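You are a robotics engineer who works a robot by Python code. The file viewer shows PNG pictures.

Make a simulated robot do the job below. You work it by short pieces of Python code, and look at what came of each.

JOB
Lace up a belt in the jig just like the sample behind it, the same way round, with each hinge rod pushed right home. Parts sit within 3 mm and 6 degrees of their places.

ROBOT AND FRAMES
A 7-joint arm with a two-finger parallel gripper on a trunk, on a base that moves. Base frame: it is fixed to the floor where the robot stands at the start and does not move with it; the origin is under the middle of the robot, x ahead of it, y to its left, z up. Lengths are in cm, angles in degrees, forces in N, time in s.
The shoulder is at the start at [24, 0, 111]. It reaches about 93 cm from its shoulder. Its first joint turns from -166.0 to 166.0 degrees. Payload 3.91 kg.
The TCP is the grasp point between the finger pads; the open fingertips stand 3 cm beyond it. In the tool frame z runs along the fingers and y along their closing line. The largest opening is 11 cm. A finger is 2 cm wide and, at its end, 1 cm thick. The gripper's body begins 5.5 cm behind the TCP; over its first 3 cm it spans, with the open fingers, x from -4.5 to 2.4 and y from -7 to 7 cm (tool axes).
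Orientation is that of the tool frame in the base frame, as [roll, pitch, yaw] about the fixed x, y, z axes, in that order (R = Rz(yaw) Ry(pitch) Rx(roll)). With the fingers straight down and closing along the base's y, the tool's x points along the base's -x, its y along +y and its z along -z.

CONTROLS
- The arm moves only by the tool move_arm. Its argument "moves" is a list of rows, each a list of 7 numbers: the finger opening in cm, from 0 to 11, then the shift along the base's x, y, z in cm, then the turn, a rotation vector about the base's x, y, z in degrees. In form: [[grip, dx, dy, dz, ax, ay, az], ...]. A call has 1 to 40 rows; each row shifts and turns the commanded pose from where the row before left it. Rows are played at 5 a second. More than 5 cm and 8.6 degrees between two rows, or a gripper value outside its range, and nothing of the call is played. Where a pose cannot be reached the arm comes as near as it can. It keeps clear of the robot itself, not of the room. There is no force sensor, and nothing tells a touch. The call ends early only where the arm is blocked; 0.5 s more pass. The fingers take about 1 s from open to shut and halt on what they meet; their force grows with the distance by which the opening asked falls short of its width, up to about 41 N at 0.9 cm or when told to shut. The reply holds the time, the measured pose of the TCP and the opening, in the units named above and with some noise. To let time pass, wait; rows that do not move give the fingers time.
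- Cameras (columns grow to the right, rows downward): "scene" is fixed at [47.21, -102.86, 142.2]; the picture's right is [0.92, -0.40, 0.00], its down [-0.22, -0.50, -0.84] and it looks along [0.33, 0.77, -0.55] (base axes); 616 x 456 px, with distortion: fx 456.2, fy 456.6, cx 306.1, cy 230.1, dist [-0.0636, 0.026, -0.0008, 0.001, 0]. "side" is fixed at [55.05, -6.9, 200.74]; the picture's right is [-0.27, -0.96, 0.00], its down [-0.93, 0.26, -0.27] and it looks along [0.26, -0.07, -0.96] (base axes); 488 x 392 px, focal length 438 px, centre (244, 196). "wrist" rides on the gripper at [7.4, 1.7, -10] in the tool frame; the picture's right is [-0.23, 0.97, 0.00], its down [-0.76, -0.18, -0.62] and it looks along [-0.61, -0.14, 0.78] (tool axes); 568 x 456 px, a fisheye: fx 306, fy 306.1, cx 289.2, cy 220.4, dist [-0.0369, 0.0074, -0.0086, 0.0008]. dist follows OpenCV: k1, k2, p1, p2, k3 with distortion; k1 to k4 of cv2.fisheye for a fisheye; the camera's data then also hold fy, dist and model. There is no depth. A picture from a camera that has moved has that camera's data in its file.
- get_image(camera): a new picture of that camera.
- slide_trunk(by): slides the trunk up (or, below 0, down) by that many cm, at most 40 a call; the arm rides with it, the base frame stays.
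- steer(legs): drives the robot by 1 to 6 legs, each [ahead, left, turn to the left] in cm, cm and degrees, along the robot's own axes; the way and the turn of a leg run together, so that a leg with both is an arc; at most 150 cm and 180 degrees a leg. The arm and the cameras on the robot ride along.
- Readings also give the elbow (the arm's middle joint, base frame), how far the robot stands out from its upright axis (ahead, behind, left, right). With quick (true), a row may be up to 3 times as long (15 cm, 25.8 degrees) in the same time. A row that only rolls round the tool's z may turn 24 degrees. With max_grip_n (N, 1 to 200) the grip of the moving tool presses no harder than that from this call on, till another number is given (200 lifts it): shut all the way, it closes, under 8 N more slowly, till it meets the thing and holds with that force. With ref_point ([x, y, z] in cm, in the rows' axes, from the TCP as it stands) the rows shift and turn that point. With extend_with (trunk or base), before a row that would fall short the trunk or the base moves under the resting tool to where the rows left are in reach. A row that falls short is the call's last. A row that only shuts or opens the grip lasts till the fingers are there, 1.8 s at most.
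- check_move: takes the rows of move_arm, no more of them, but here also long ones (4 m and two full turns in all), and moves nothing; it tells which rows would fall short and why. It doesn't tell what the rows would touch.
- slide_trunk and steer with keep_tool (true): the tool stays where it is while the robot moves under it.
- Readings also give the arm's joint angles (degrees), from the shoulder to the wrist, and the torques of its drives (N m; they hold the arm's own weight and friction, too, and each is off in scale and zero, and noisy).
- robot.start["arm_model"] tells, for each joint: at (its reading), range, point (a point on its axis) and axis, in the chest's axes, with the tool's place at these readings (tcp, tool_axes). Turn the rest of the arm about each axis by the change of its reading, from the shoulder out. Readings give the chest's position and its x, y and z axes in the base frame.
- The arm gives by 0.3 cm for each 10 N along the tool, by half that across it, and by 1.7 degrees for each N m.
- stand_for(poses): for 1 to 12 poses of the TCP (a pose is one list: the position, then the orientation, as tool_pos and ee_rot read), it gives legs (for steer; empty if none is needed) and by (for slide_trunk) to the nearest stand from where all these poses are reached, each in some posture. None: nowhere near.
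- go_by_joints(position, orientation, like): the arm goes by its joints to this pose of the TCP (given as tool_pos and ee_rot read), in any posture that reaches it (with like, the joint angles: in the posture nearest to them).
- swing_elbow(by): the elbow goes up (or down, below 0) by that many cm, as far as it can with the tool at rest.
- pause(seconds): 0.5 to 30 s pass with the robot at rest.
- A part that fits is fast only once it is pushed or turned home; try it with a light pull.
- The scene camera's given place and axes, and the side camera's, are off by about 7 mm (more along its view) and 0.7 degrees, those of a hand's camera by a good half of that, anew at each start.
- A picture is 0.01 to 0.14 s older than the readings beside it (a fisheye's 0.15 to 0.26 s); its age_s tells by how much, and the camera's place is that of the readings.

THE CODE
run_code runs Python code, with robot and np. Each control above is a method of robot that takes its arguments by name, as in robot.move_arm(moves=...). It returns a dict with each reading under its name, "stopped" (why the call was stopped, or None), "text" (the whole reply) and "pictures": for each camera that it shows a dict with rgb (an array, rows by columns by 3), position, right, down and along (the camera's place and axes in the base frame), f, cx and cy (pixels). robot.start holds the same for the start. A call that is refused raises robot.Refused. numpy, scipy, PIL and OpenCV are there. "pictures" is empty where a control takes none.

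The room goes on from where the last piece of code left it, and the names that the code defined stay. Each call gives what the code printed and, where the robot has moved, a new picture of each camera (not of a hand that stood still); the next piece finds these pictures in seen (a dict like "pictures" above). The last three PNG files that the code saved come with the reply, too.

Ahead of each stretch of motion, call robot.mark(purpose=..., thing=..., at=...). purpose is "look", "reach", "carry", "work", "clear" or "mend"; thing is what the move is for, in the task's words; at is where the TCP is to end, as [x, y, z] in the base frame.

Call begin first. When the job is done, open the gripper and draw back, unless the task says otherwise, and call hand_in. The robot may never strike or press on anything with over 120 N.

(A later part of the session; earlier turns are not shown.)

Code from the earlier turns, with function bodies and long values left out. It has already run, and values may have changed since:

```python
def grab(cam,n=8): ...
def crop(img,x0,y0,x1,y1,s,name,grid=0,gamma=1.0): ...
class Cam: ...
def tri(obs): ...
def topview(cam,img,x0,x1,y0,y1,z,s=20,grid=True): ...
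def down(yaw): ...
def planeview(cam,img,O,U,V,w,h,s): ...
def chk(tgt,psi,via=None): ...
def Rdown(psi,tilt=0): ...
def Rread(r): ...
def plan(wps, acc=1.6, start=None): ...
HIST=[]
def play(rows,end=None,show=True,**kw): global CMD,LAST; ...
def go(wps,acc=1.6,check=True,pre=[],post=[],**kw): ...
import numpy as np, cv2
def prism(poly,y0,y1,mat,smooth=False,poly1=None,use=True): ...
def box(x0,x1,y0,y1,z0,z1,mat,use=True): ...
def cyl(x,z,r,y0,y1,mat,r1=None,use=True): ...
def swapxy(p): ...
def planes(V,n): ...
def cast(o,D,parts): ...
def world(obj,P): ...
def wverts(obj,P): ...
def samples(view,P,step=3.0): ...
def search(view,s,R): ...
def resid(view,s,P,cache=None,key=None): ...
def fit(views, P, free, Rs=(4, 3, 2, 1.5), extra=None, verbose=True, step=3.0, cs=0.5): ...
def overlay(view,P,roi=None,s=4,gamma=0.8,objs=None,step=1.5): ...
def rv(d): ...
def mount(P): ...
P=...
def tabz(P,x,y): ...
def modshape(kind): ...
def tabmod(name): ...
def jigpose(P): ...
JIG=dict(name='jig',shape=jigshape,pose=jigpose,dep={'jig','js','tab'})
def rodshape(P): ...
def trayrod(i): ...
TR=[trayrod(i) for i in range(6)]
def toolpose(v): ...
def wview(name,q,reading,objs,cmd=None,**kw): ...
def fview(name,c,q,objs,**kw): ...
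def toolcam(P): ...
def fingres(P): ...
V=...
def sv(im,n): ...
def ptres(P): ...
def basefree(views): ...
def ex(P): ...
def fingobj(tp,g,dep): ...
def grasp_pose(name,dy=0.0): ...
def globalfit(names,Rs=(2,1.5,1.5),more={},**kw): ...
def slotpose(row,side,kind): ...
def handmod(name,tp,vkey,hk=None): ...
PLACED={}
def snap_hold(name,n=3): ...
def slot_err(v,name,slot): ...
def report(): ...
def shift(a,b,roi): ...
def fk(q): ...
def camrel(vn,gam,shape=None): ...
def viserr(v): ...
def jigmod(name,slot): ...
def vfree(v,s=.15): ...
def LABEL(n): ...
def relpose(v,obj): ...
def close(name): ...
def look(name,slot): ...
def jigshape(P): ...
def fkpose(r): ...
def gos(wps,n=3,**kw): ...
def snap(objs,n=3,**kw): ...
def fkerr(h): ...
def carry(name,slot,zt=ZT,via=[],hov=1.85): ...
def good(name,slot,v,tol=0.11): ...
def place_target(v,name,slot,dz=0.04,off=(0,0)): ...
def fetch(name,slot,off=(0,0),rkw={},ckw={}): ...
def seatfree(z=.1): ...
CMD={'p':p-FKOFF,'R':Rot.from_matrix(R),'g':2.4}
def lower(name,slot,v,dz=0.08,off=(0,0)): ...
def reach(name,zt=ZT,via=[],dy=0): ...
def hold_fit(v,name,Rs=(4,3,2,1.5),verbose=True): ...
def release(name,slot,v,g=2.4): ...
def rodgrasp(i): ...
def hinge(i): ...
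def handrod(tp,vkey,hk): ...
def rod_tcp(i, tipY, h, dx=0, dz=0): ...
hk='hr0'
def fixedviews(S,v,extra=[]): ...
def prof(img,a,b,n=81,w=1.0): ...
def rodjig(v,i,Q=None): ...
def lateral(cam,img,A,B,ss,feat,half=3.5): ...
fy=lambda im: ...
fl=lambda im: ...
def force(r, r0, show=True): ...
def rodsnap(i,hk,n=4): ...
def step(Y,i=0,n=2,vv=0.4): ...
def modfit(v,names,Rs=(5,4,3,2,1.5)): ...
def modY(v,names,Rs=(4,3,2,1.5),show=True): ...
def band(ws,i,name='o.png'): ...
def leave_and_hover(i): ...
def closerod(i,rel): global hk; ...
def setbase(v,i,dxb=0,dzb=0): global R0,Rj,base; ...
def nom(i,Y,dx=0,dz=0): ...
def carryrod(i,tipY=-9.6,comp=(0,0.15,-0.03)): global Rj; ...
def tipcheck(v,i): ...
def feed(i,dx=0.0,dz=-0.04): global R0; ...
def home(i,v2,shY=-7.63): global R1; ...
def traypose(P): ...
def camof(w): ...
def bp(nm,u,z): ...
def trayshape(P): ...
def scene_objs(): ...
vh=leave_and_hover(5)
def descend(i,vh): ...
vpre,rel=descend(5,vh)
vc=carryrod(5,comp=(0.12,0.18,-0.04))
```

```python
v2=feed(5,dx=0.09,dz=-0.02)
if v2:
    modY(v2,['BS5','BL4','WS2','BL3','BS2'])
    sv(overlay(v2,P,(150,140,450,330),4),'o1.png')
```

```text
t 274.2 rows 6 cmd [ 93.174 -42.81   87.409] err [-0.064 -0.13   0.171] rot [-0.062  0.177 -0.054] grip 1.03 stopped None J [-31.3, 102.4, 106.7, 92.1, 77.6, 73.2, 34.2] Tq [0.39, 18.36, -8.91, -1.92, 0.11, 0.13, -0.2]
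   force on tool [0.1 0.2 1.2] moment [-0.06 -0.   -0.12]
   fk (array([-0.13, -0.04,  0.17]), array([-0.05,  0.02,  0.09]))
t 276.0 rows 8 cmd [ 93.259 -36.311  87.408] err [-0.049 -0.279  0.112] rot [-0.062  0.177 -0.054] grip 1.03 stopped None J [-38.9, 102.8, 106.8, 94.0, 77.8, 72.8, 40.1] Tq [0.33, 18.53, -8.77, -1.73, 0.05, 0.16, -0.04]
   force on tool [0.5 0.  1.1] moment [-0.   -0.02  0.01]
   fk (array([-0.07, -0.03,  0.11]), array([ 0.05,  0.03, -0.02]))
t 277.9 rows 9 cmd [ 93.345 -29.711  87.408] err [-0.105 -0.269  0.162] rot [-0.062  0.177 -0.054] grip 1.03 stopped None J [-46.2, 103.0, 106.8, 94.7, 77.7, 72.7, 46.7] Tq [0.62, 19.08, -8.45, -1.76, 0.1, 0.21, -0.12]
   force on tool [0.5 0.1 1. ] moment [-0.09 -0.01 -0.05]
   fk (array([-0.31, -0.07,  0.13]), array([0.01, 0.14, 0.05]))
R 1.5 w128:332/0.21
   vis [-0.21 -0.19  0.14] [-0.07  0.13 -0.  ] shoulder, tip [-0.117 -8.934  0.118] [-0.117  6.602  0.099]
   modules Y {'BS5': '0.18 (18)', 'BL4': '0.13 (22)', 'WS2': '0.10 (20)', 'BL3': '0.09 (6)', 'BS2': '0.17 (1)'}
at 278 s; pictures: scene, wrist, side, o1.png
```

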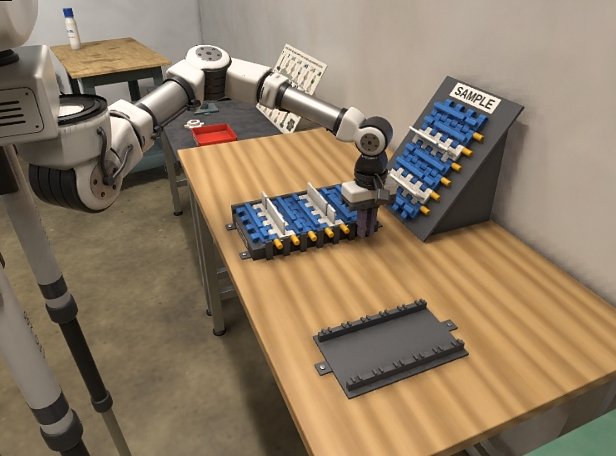

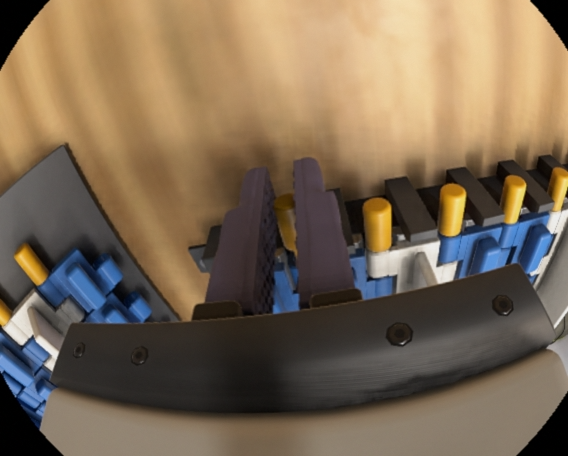

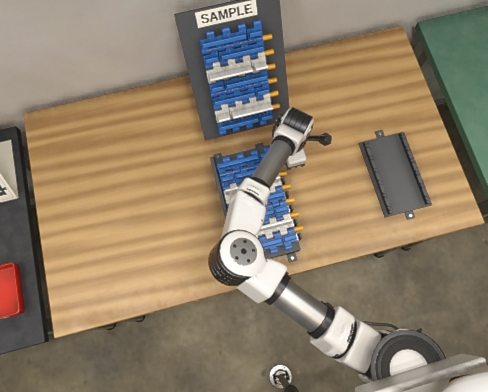

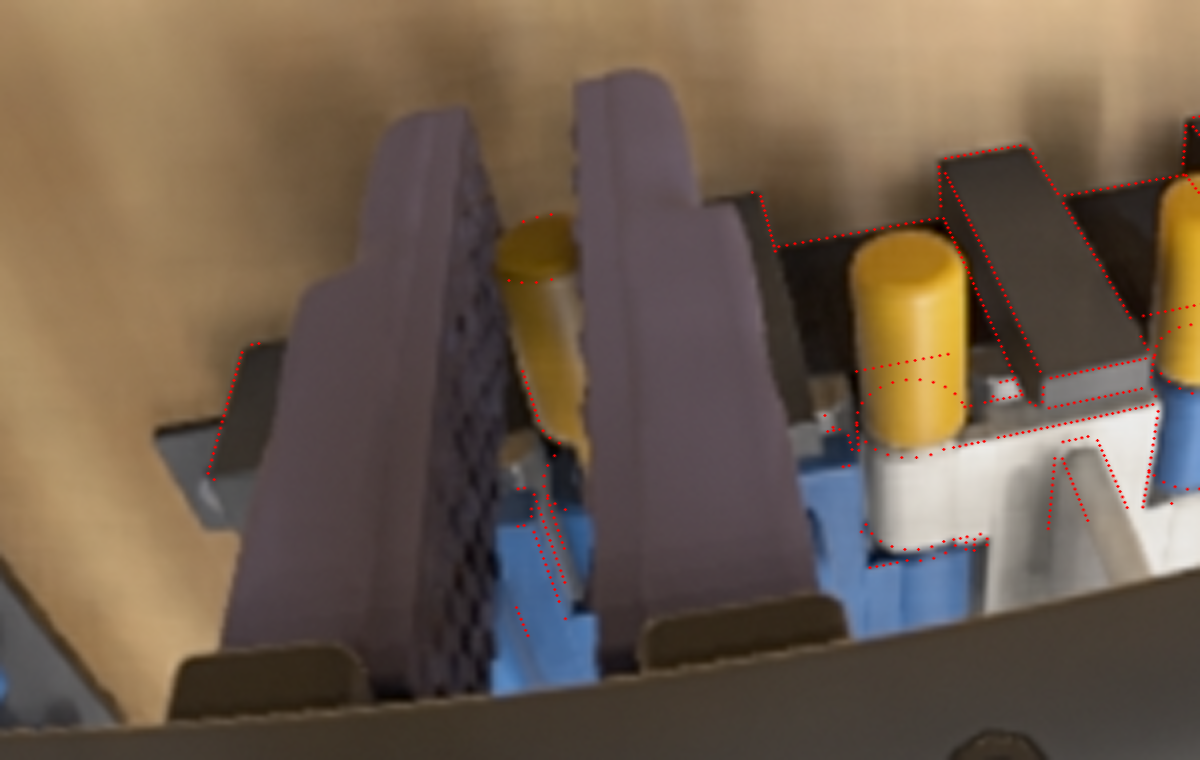

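```python
f,v3=home(5,v2,shY=-7.68)
modY(v3,['BS5','BL4','WS2','BL3'])
```

```text
t 279.3 rows 6 cmd [ 93.419 -28.477  87.4  ] err [-0.309 -0.193  0.1  ] rot [-0.062  0.177 -0.054] grip 1.03 stopped None J [-47.4, 103.0, 106.8, 94.4, 77.7, 72.7, 48.2] Tq [0.57, 18.42, -9.09, -1.86, 0.17, 0.2, -0.11]
   force on tool [-0.3 -0.  -0.2] moment [-0.02 -0.    0.01]
R 1.5 w129:338/0.19
   vis [-0.2  -0.17  0.14] [-0.05  0.08  0.03] shoulder, tip [-0.05  -7.67   0.109] [-0.059  7.866  0.096]
w128 [33 34 34 34 39 47 48 40 27 26 27 29 30 28 30 32] [111 115 118 121 124 124 110  85  61  50]
w129 [ 34  34  34  35  40  54  58  57  67 100 112 115 115 113 113 111] [104 108 112 116 120 119  93  55  31  42]
w96 [35 34 40 54 55 25 20 54 84 94 96 97 97 96 96 95] [107 107 108 110  89  35   9  26  44  47]
   modules Y {'BS5': '0.20 (19)', 'BL4': '0.14 (25)', 'WS2': '0.12 (23)', 'BL3': '0.19 (7)'}
at 279 s; pictures: scene, wrist, side, o.png, o1.png
```

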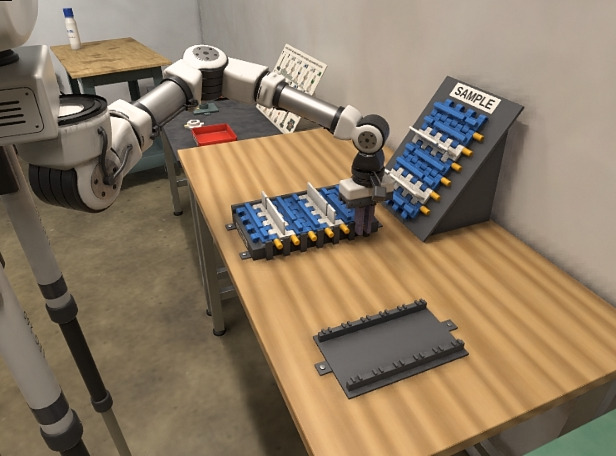

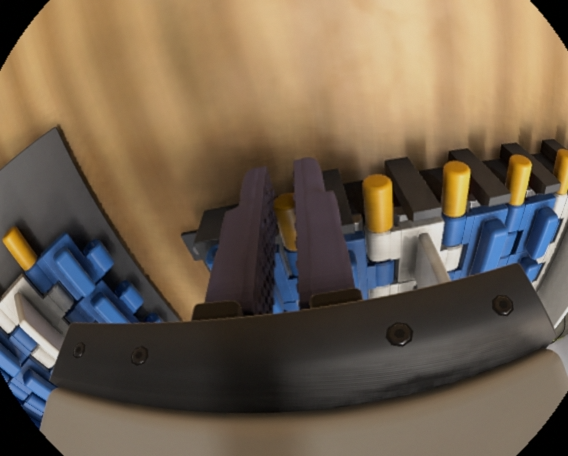

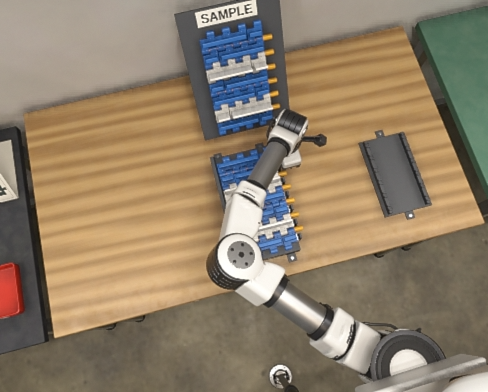

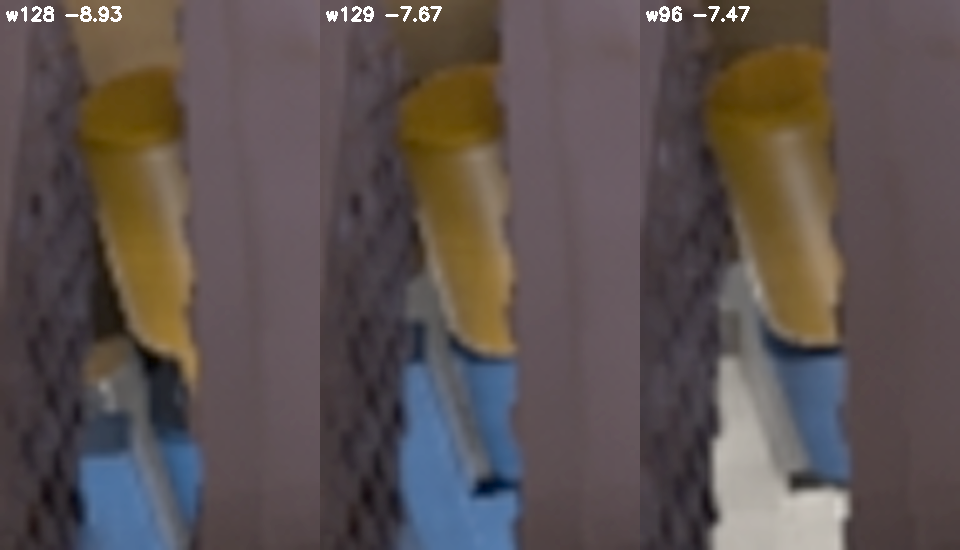

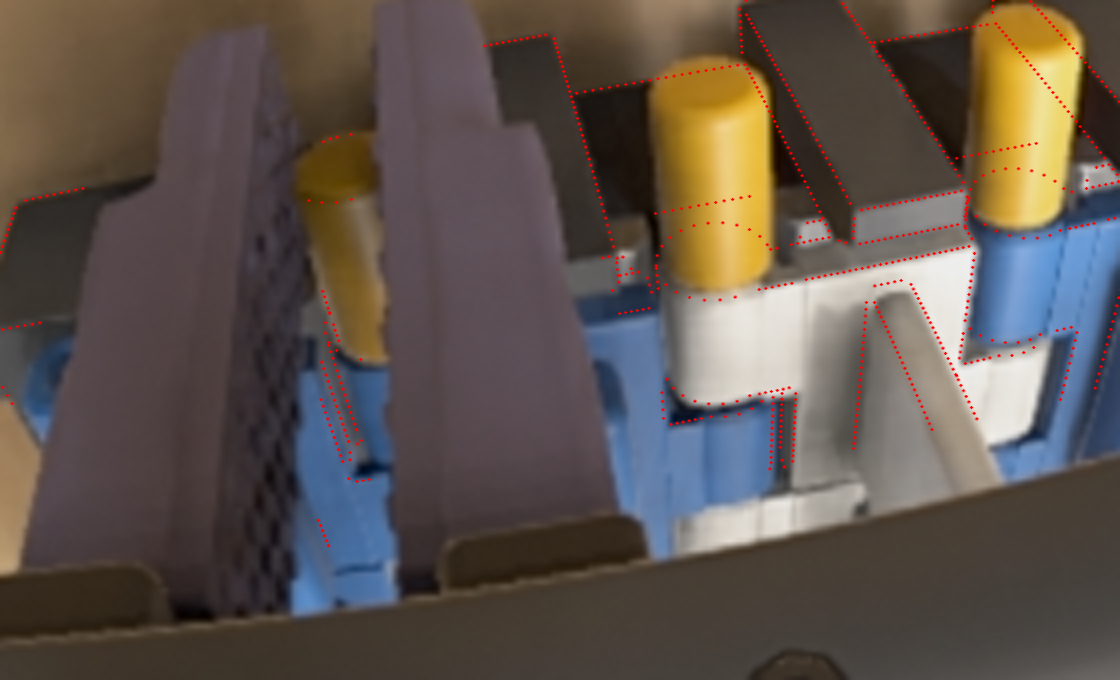

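```python
def jigrod(i,key):
    def pose(P):
        R,t=hinge(i); d=P[key]; return R@rv([d[3],0,d[4]]),t+R@np.array([d[0],-7.88+d[1],d[2]])
    return dict(name='jr%d'%i,shape=rodshape,pose=pose,dep={key,'rs'})
def rodY(v,i,name):
    best=None
    for y0 in (-0.1,0.1,0.25):
        Q=dict(P); Q['jr']=np.array([0,y0,-0.03,0,0]); w=dict(v); o=jigrod(i,'jr'); w['objs']=list(v['objs'])+[o]; w['skip']=[x['name'] for x in v['objs']]
        try: fit([w],Q,{'jr':(np.array([0,y0,-0.03,0,0]),[.1,.4,.03,0,0])},Rs=(3,2,1.5),verbose=False,step=1.2)
        except Exception as e: continue
        s=w['s']; sc=(s['w']*np.exp(-s['res']**2/.5)).sum()
        if best is None or sc>best[0]: best=(sc,Q['jr'].copy(),w,Q)
    m=modY(v,[name],show=False).get(name)
    if best: print(v['name'],'rod',i,'x,Y,z',best[1][:3].round(2),'score %.0f'%best[0],name,'%.2f (%.0f)'%(m[1],m[0]) if m else None)
    return best
names=['BS1','WL1','BS5','BL4','WS2','BL3']
for vn,ii in [('w103',[0]),('w109',[0,1]),('w115',[0,1,2]),('w121',[1,2,3]),('w123',[1,2,3]),('w129',[2,3,4])]:
    for i in ii: b=rodY(V[vn],i,names[i])
crop(V['w129']['img'],350,140,568,280,5,'o1.png',gamma=0.8)
```

```text
w103 rod 0 x,Y,z [ 0.02  0.23 -0.03] score 46 BS1 0.30 (25)
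w109 rod 0 x,Y,z [ 0.03  0.24 -0.03] score 39 BS1 0.18 (20)
w109 rod 1 x,Y,z [-0.05  0.19 -0.03] score 40 WL1 0.17 (24)
w115 rod 0 x,Y,z [ 0.03  0.24 -0.03] score 35 BS1 0.15 (20)
w115 rod 1 x,Y,z [-0.04  0.19 -0.03] score 38 WL1 0.17 (18)
w115 rod 2 x,Y,z [ 0.02  0.22 -0.03] score 47 BS5 0.19 (31)
w121 rod 1 x,Y,z [-0.03  0.21 -0.03] score 33 WL1 0.29 (15)
w121 rod 2 x,Y,z [ 0.01  0.23 -0.03] score 40 BS5 0.20 (27)
w121 rod 3 x,Y,z [-0.    0.17 -0.03] score 40 BL4 0.15 (31)
w123 rod 1 x,Y,z [-0.03  0.21 -0.03] score 32 WL1 0.28 (16)
w123 rod 2 x,Y,z [ 0.01  0.22 -0.03] score 39 BS5 0.20 (26)
w123 rod 3 x,Y,z [ 0.06  0.1  -0.03] score 45 BL4 0.15 (31)
w129 rod 2 x,Y,z [ 0.03  0.23 -0.03] score 37 BS5 0.20 (20)
w129 rod 3 x,Y,z [ 0.06  0.12 -0.03] score 39 BL4 0.14 (25)
w129 rod 4 x,Y,z [-0.04  0.13 -0.03] score 48 WS2 0.12 (23)
at 279 s; pictures: o1.png
```

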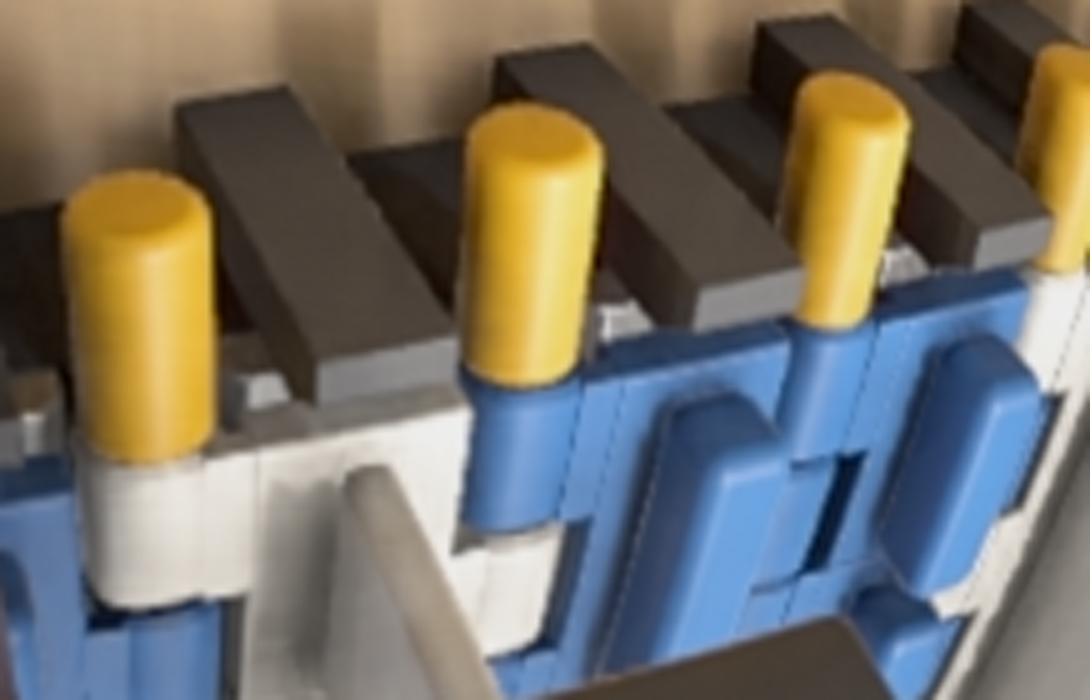

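```python
p0=CMD['p'].copy(); Rj,_=hinge(0); pe=np.array([80.,-54.,110.])
robot.mark(purpose='clear',thing='hinge rod',at=[float(x) for x in pe])
play([[2.4,0,0,0,0,0,0]],show=False)
gos([dict(p=p0+Rj@[0,-1.5,0.2],r=1.2,v=1.6),dict(p=p0+Rj@[0,-5,4.0],r=3),dict(p=pe,g=9.0)],n=3)
vf=snap(scene_objs(),8)
S={c:grab(c,10) for c in ['scene','side']}
crop(S['scene']['avg'],220,70,530,275,4,'o1.png')
crop(S['side']['avg'],180,10,330,280,4,'o2.png')
crop(vf['img'],170,190,430,340,5,'o3.png')
```

```text
t 283.2 rows 15 cmd [ 80. -54. 110.] err [-0.31 -0.29  0.21] rot [0.238 0.173 0.146] grip 8.96 stopped None J [-26.6, 113.3, 78.4, 103.2, 64.5, 95.3, 11.1] Tq [-0.09, 14.21, -8.89, -2.64, 0.19, 0.0, -0.01]
at 283 s; pictures: scene, wrist, side, o1.png, o2.png, o3.png
```

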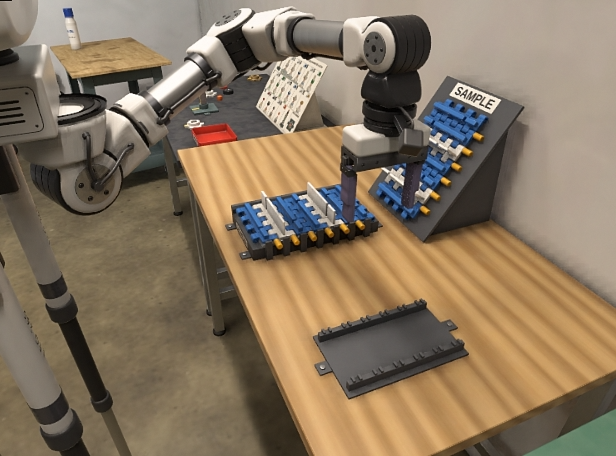

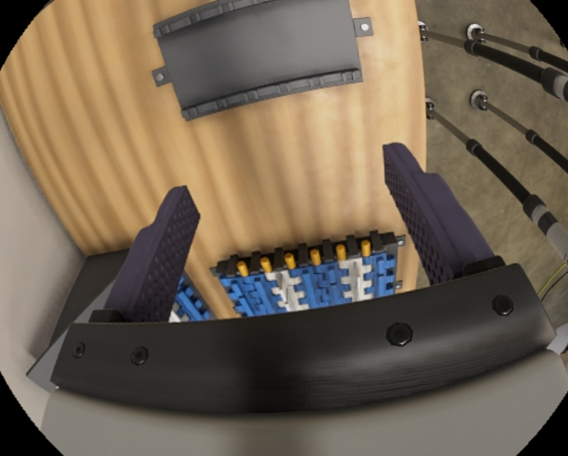

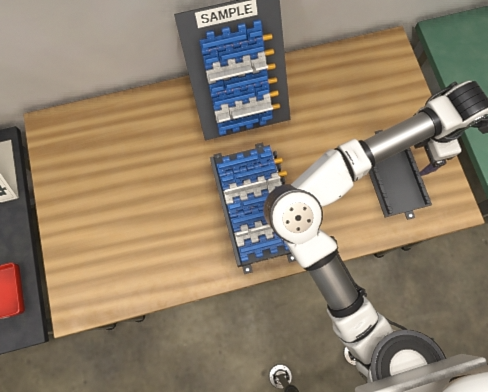

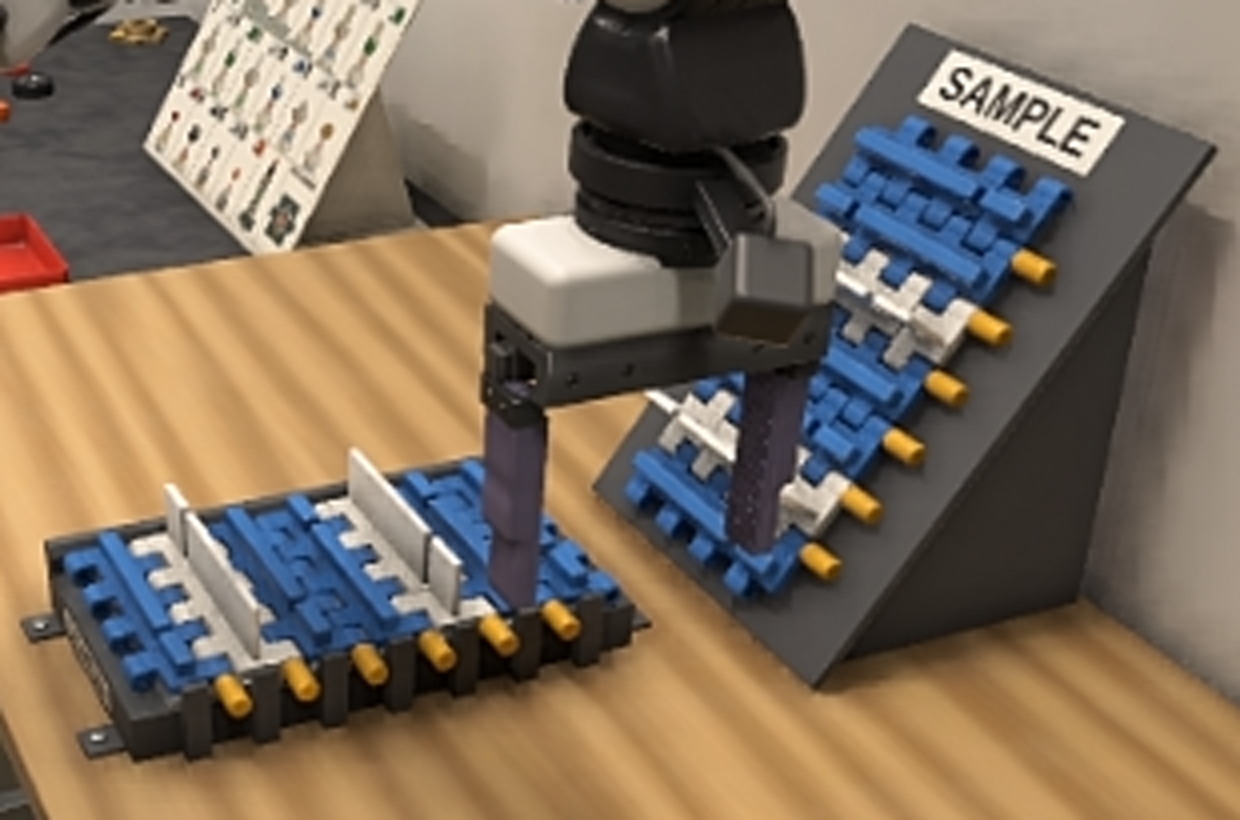

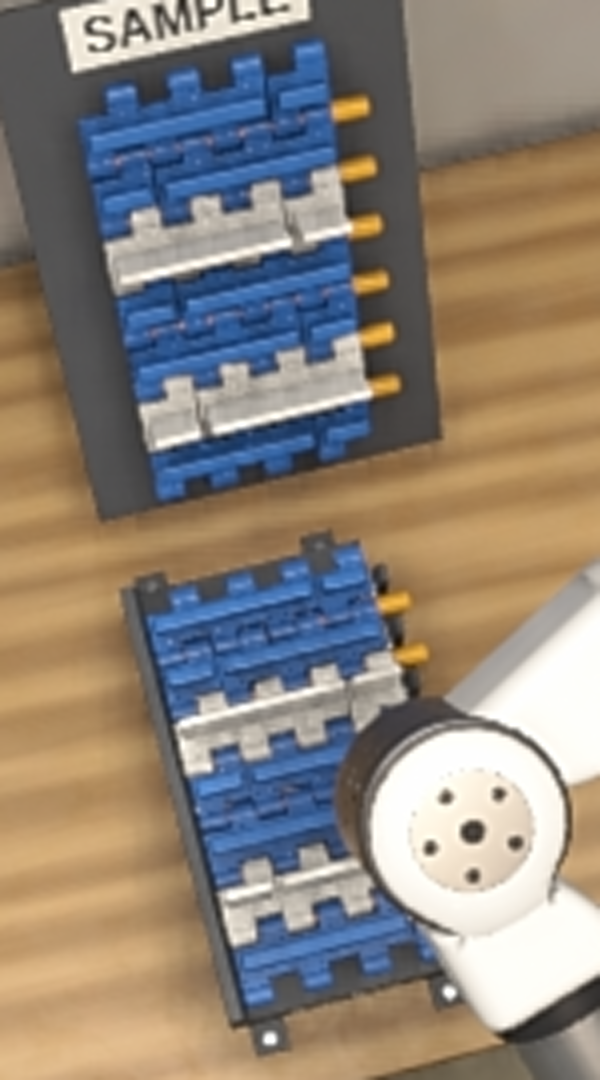

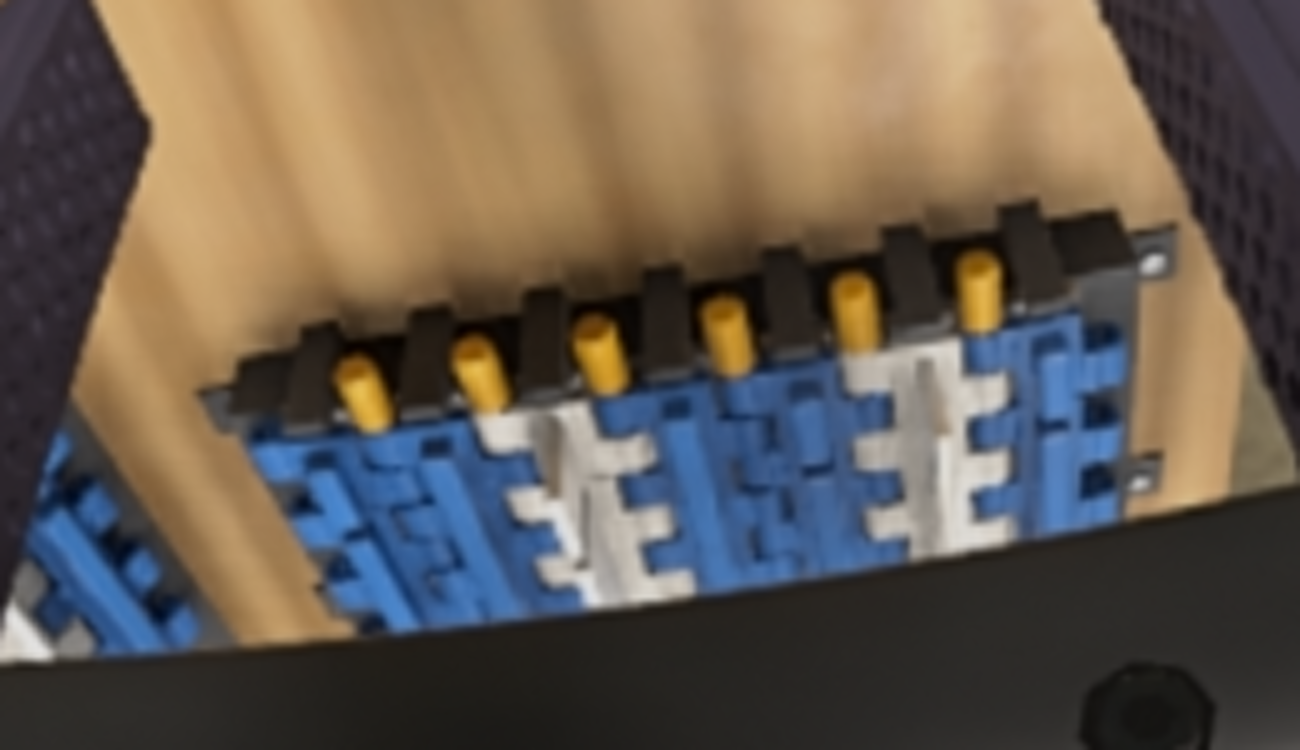

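```python
vf['skip']=list(PLACED); fit([vf],P,vfree(vf,.15)); vf['skip']=[]; print(*viserr(vf))
for i in range(6):
    Q=dict(P); Q['jr']=np.array([0,0.15,-0.03,0,0]); w=dict(vf); w['objs']=list(vf['objs'])+[jigrod(i,'jr')]; w['skip']=[x['name'] for x in vf['objs']]
    fit([w],Q,{'jr':(np.array([0,0.15,-0.03,0,0]),[.1,.5,.02,0,0])},Rs=(2,1.5),verbose=False,step=1.0); print('rod',i,Q['jr'][:3].round(2))
for k in PLACED: P['j_'+k][1]=0.15
for i in range(6): P['jr%d'%i]=np.array([0,0.17,-0.03,0,0])
objs=[JIG]+list(PLACED.values())+[jigrod(i,'jr%d'%i) for i in range(6)]
fs=fview('s_scene','scene',S['scene'],objs); fd=fview('s_side','side',S['side'],objs)
sv(overlay(fs,P,(222,175,392,268),7),'o1.png'); sv(overlay(fd,P,(200,135,310,280),7),'o2.png')
```

```text
R 1.5 w130:490/0.17
[-0.42 -0.24  0.21] [0.19 0.12 0.12]
rod 0 [ 0.02  0.18 -0.03]
rod 1 [-0.03  0.13 -0.03]
rod 2 [ 0.01  0.14 -0.03]
rod 3 [ 0.03  0.05 -0.03]
rod 4 [-0.02  0.04 -0.03]
rod 5 [-0.03  0.18 -0.03]
at 283 s; pictures: o1.png, o2.png
```

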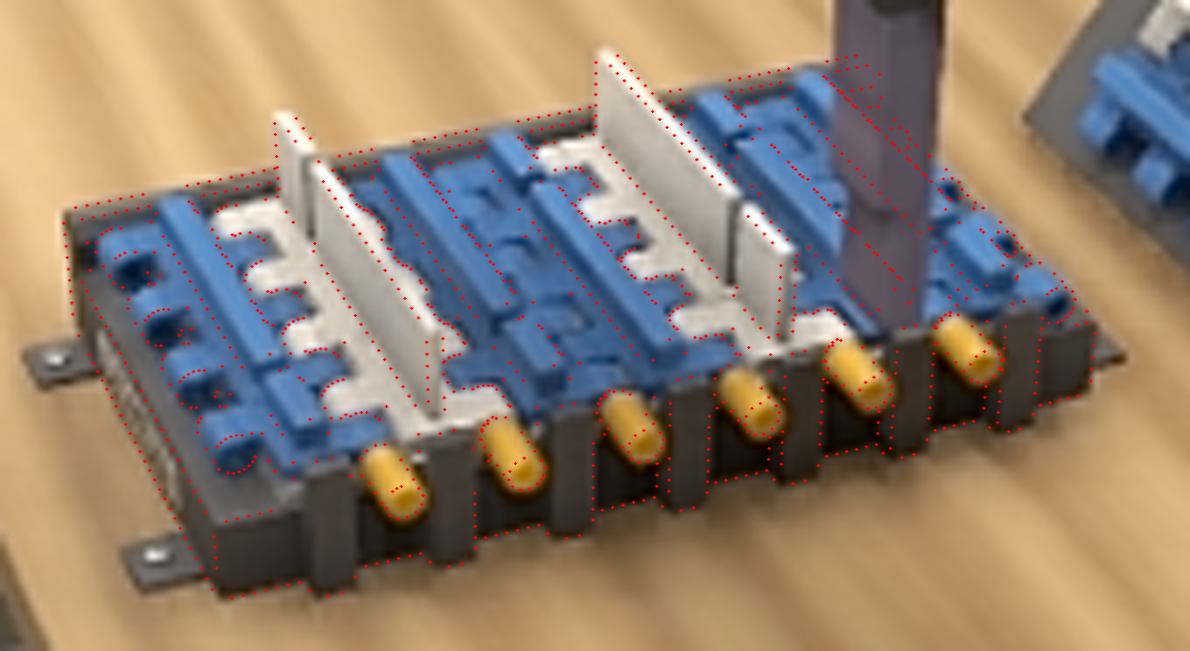

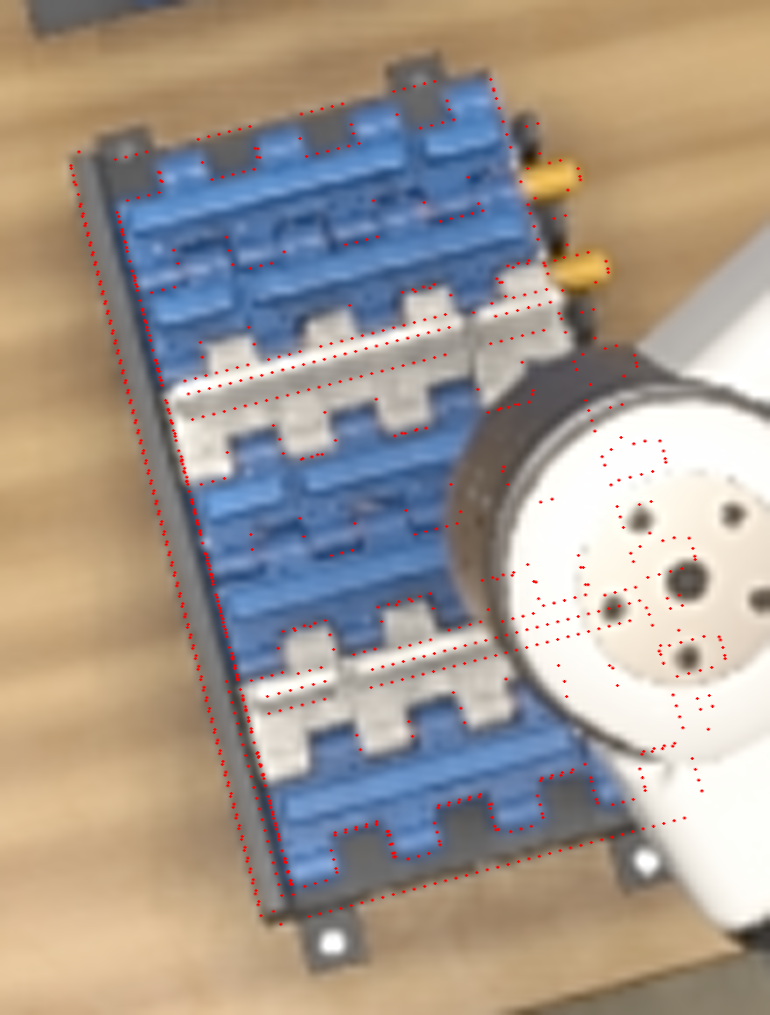

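Request:
hand_in()

```text
Handed in.
```

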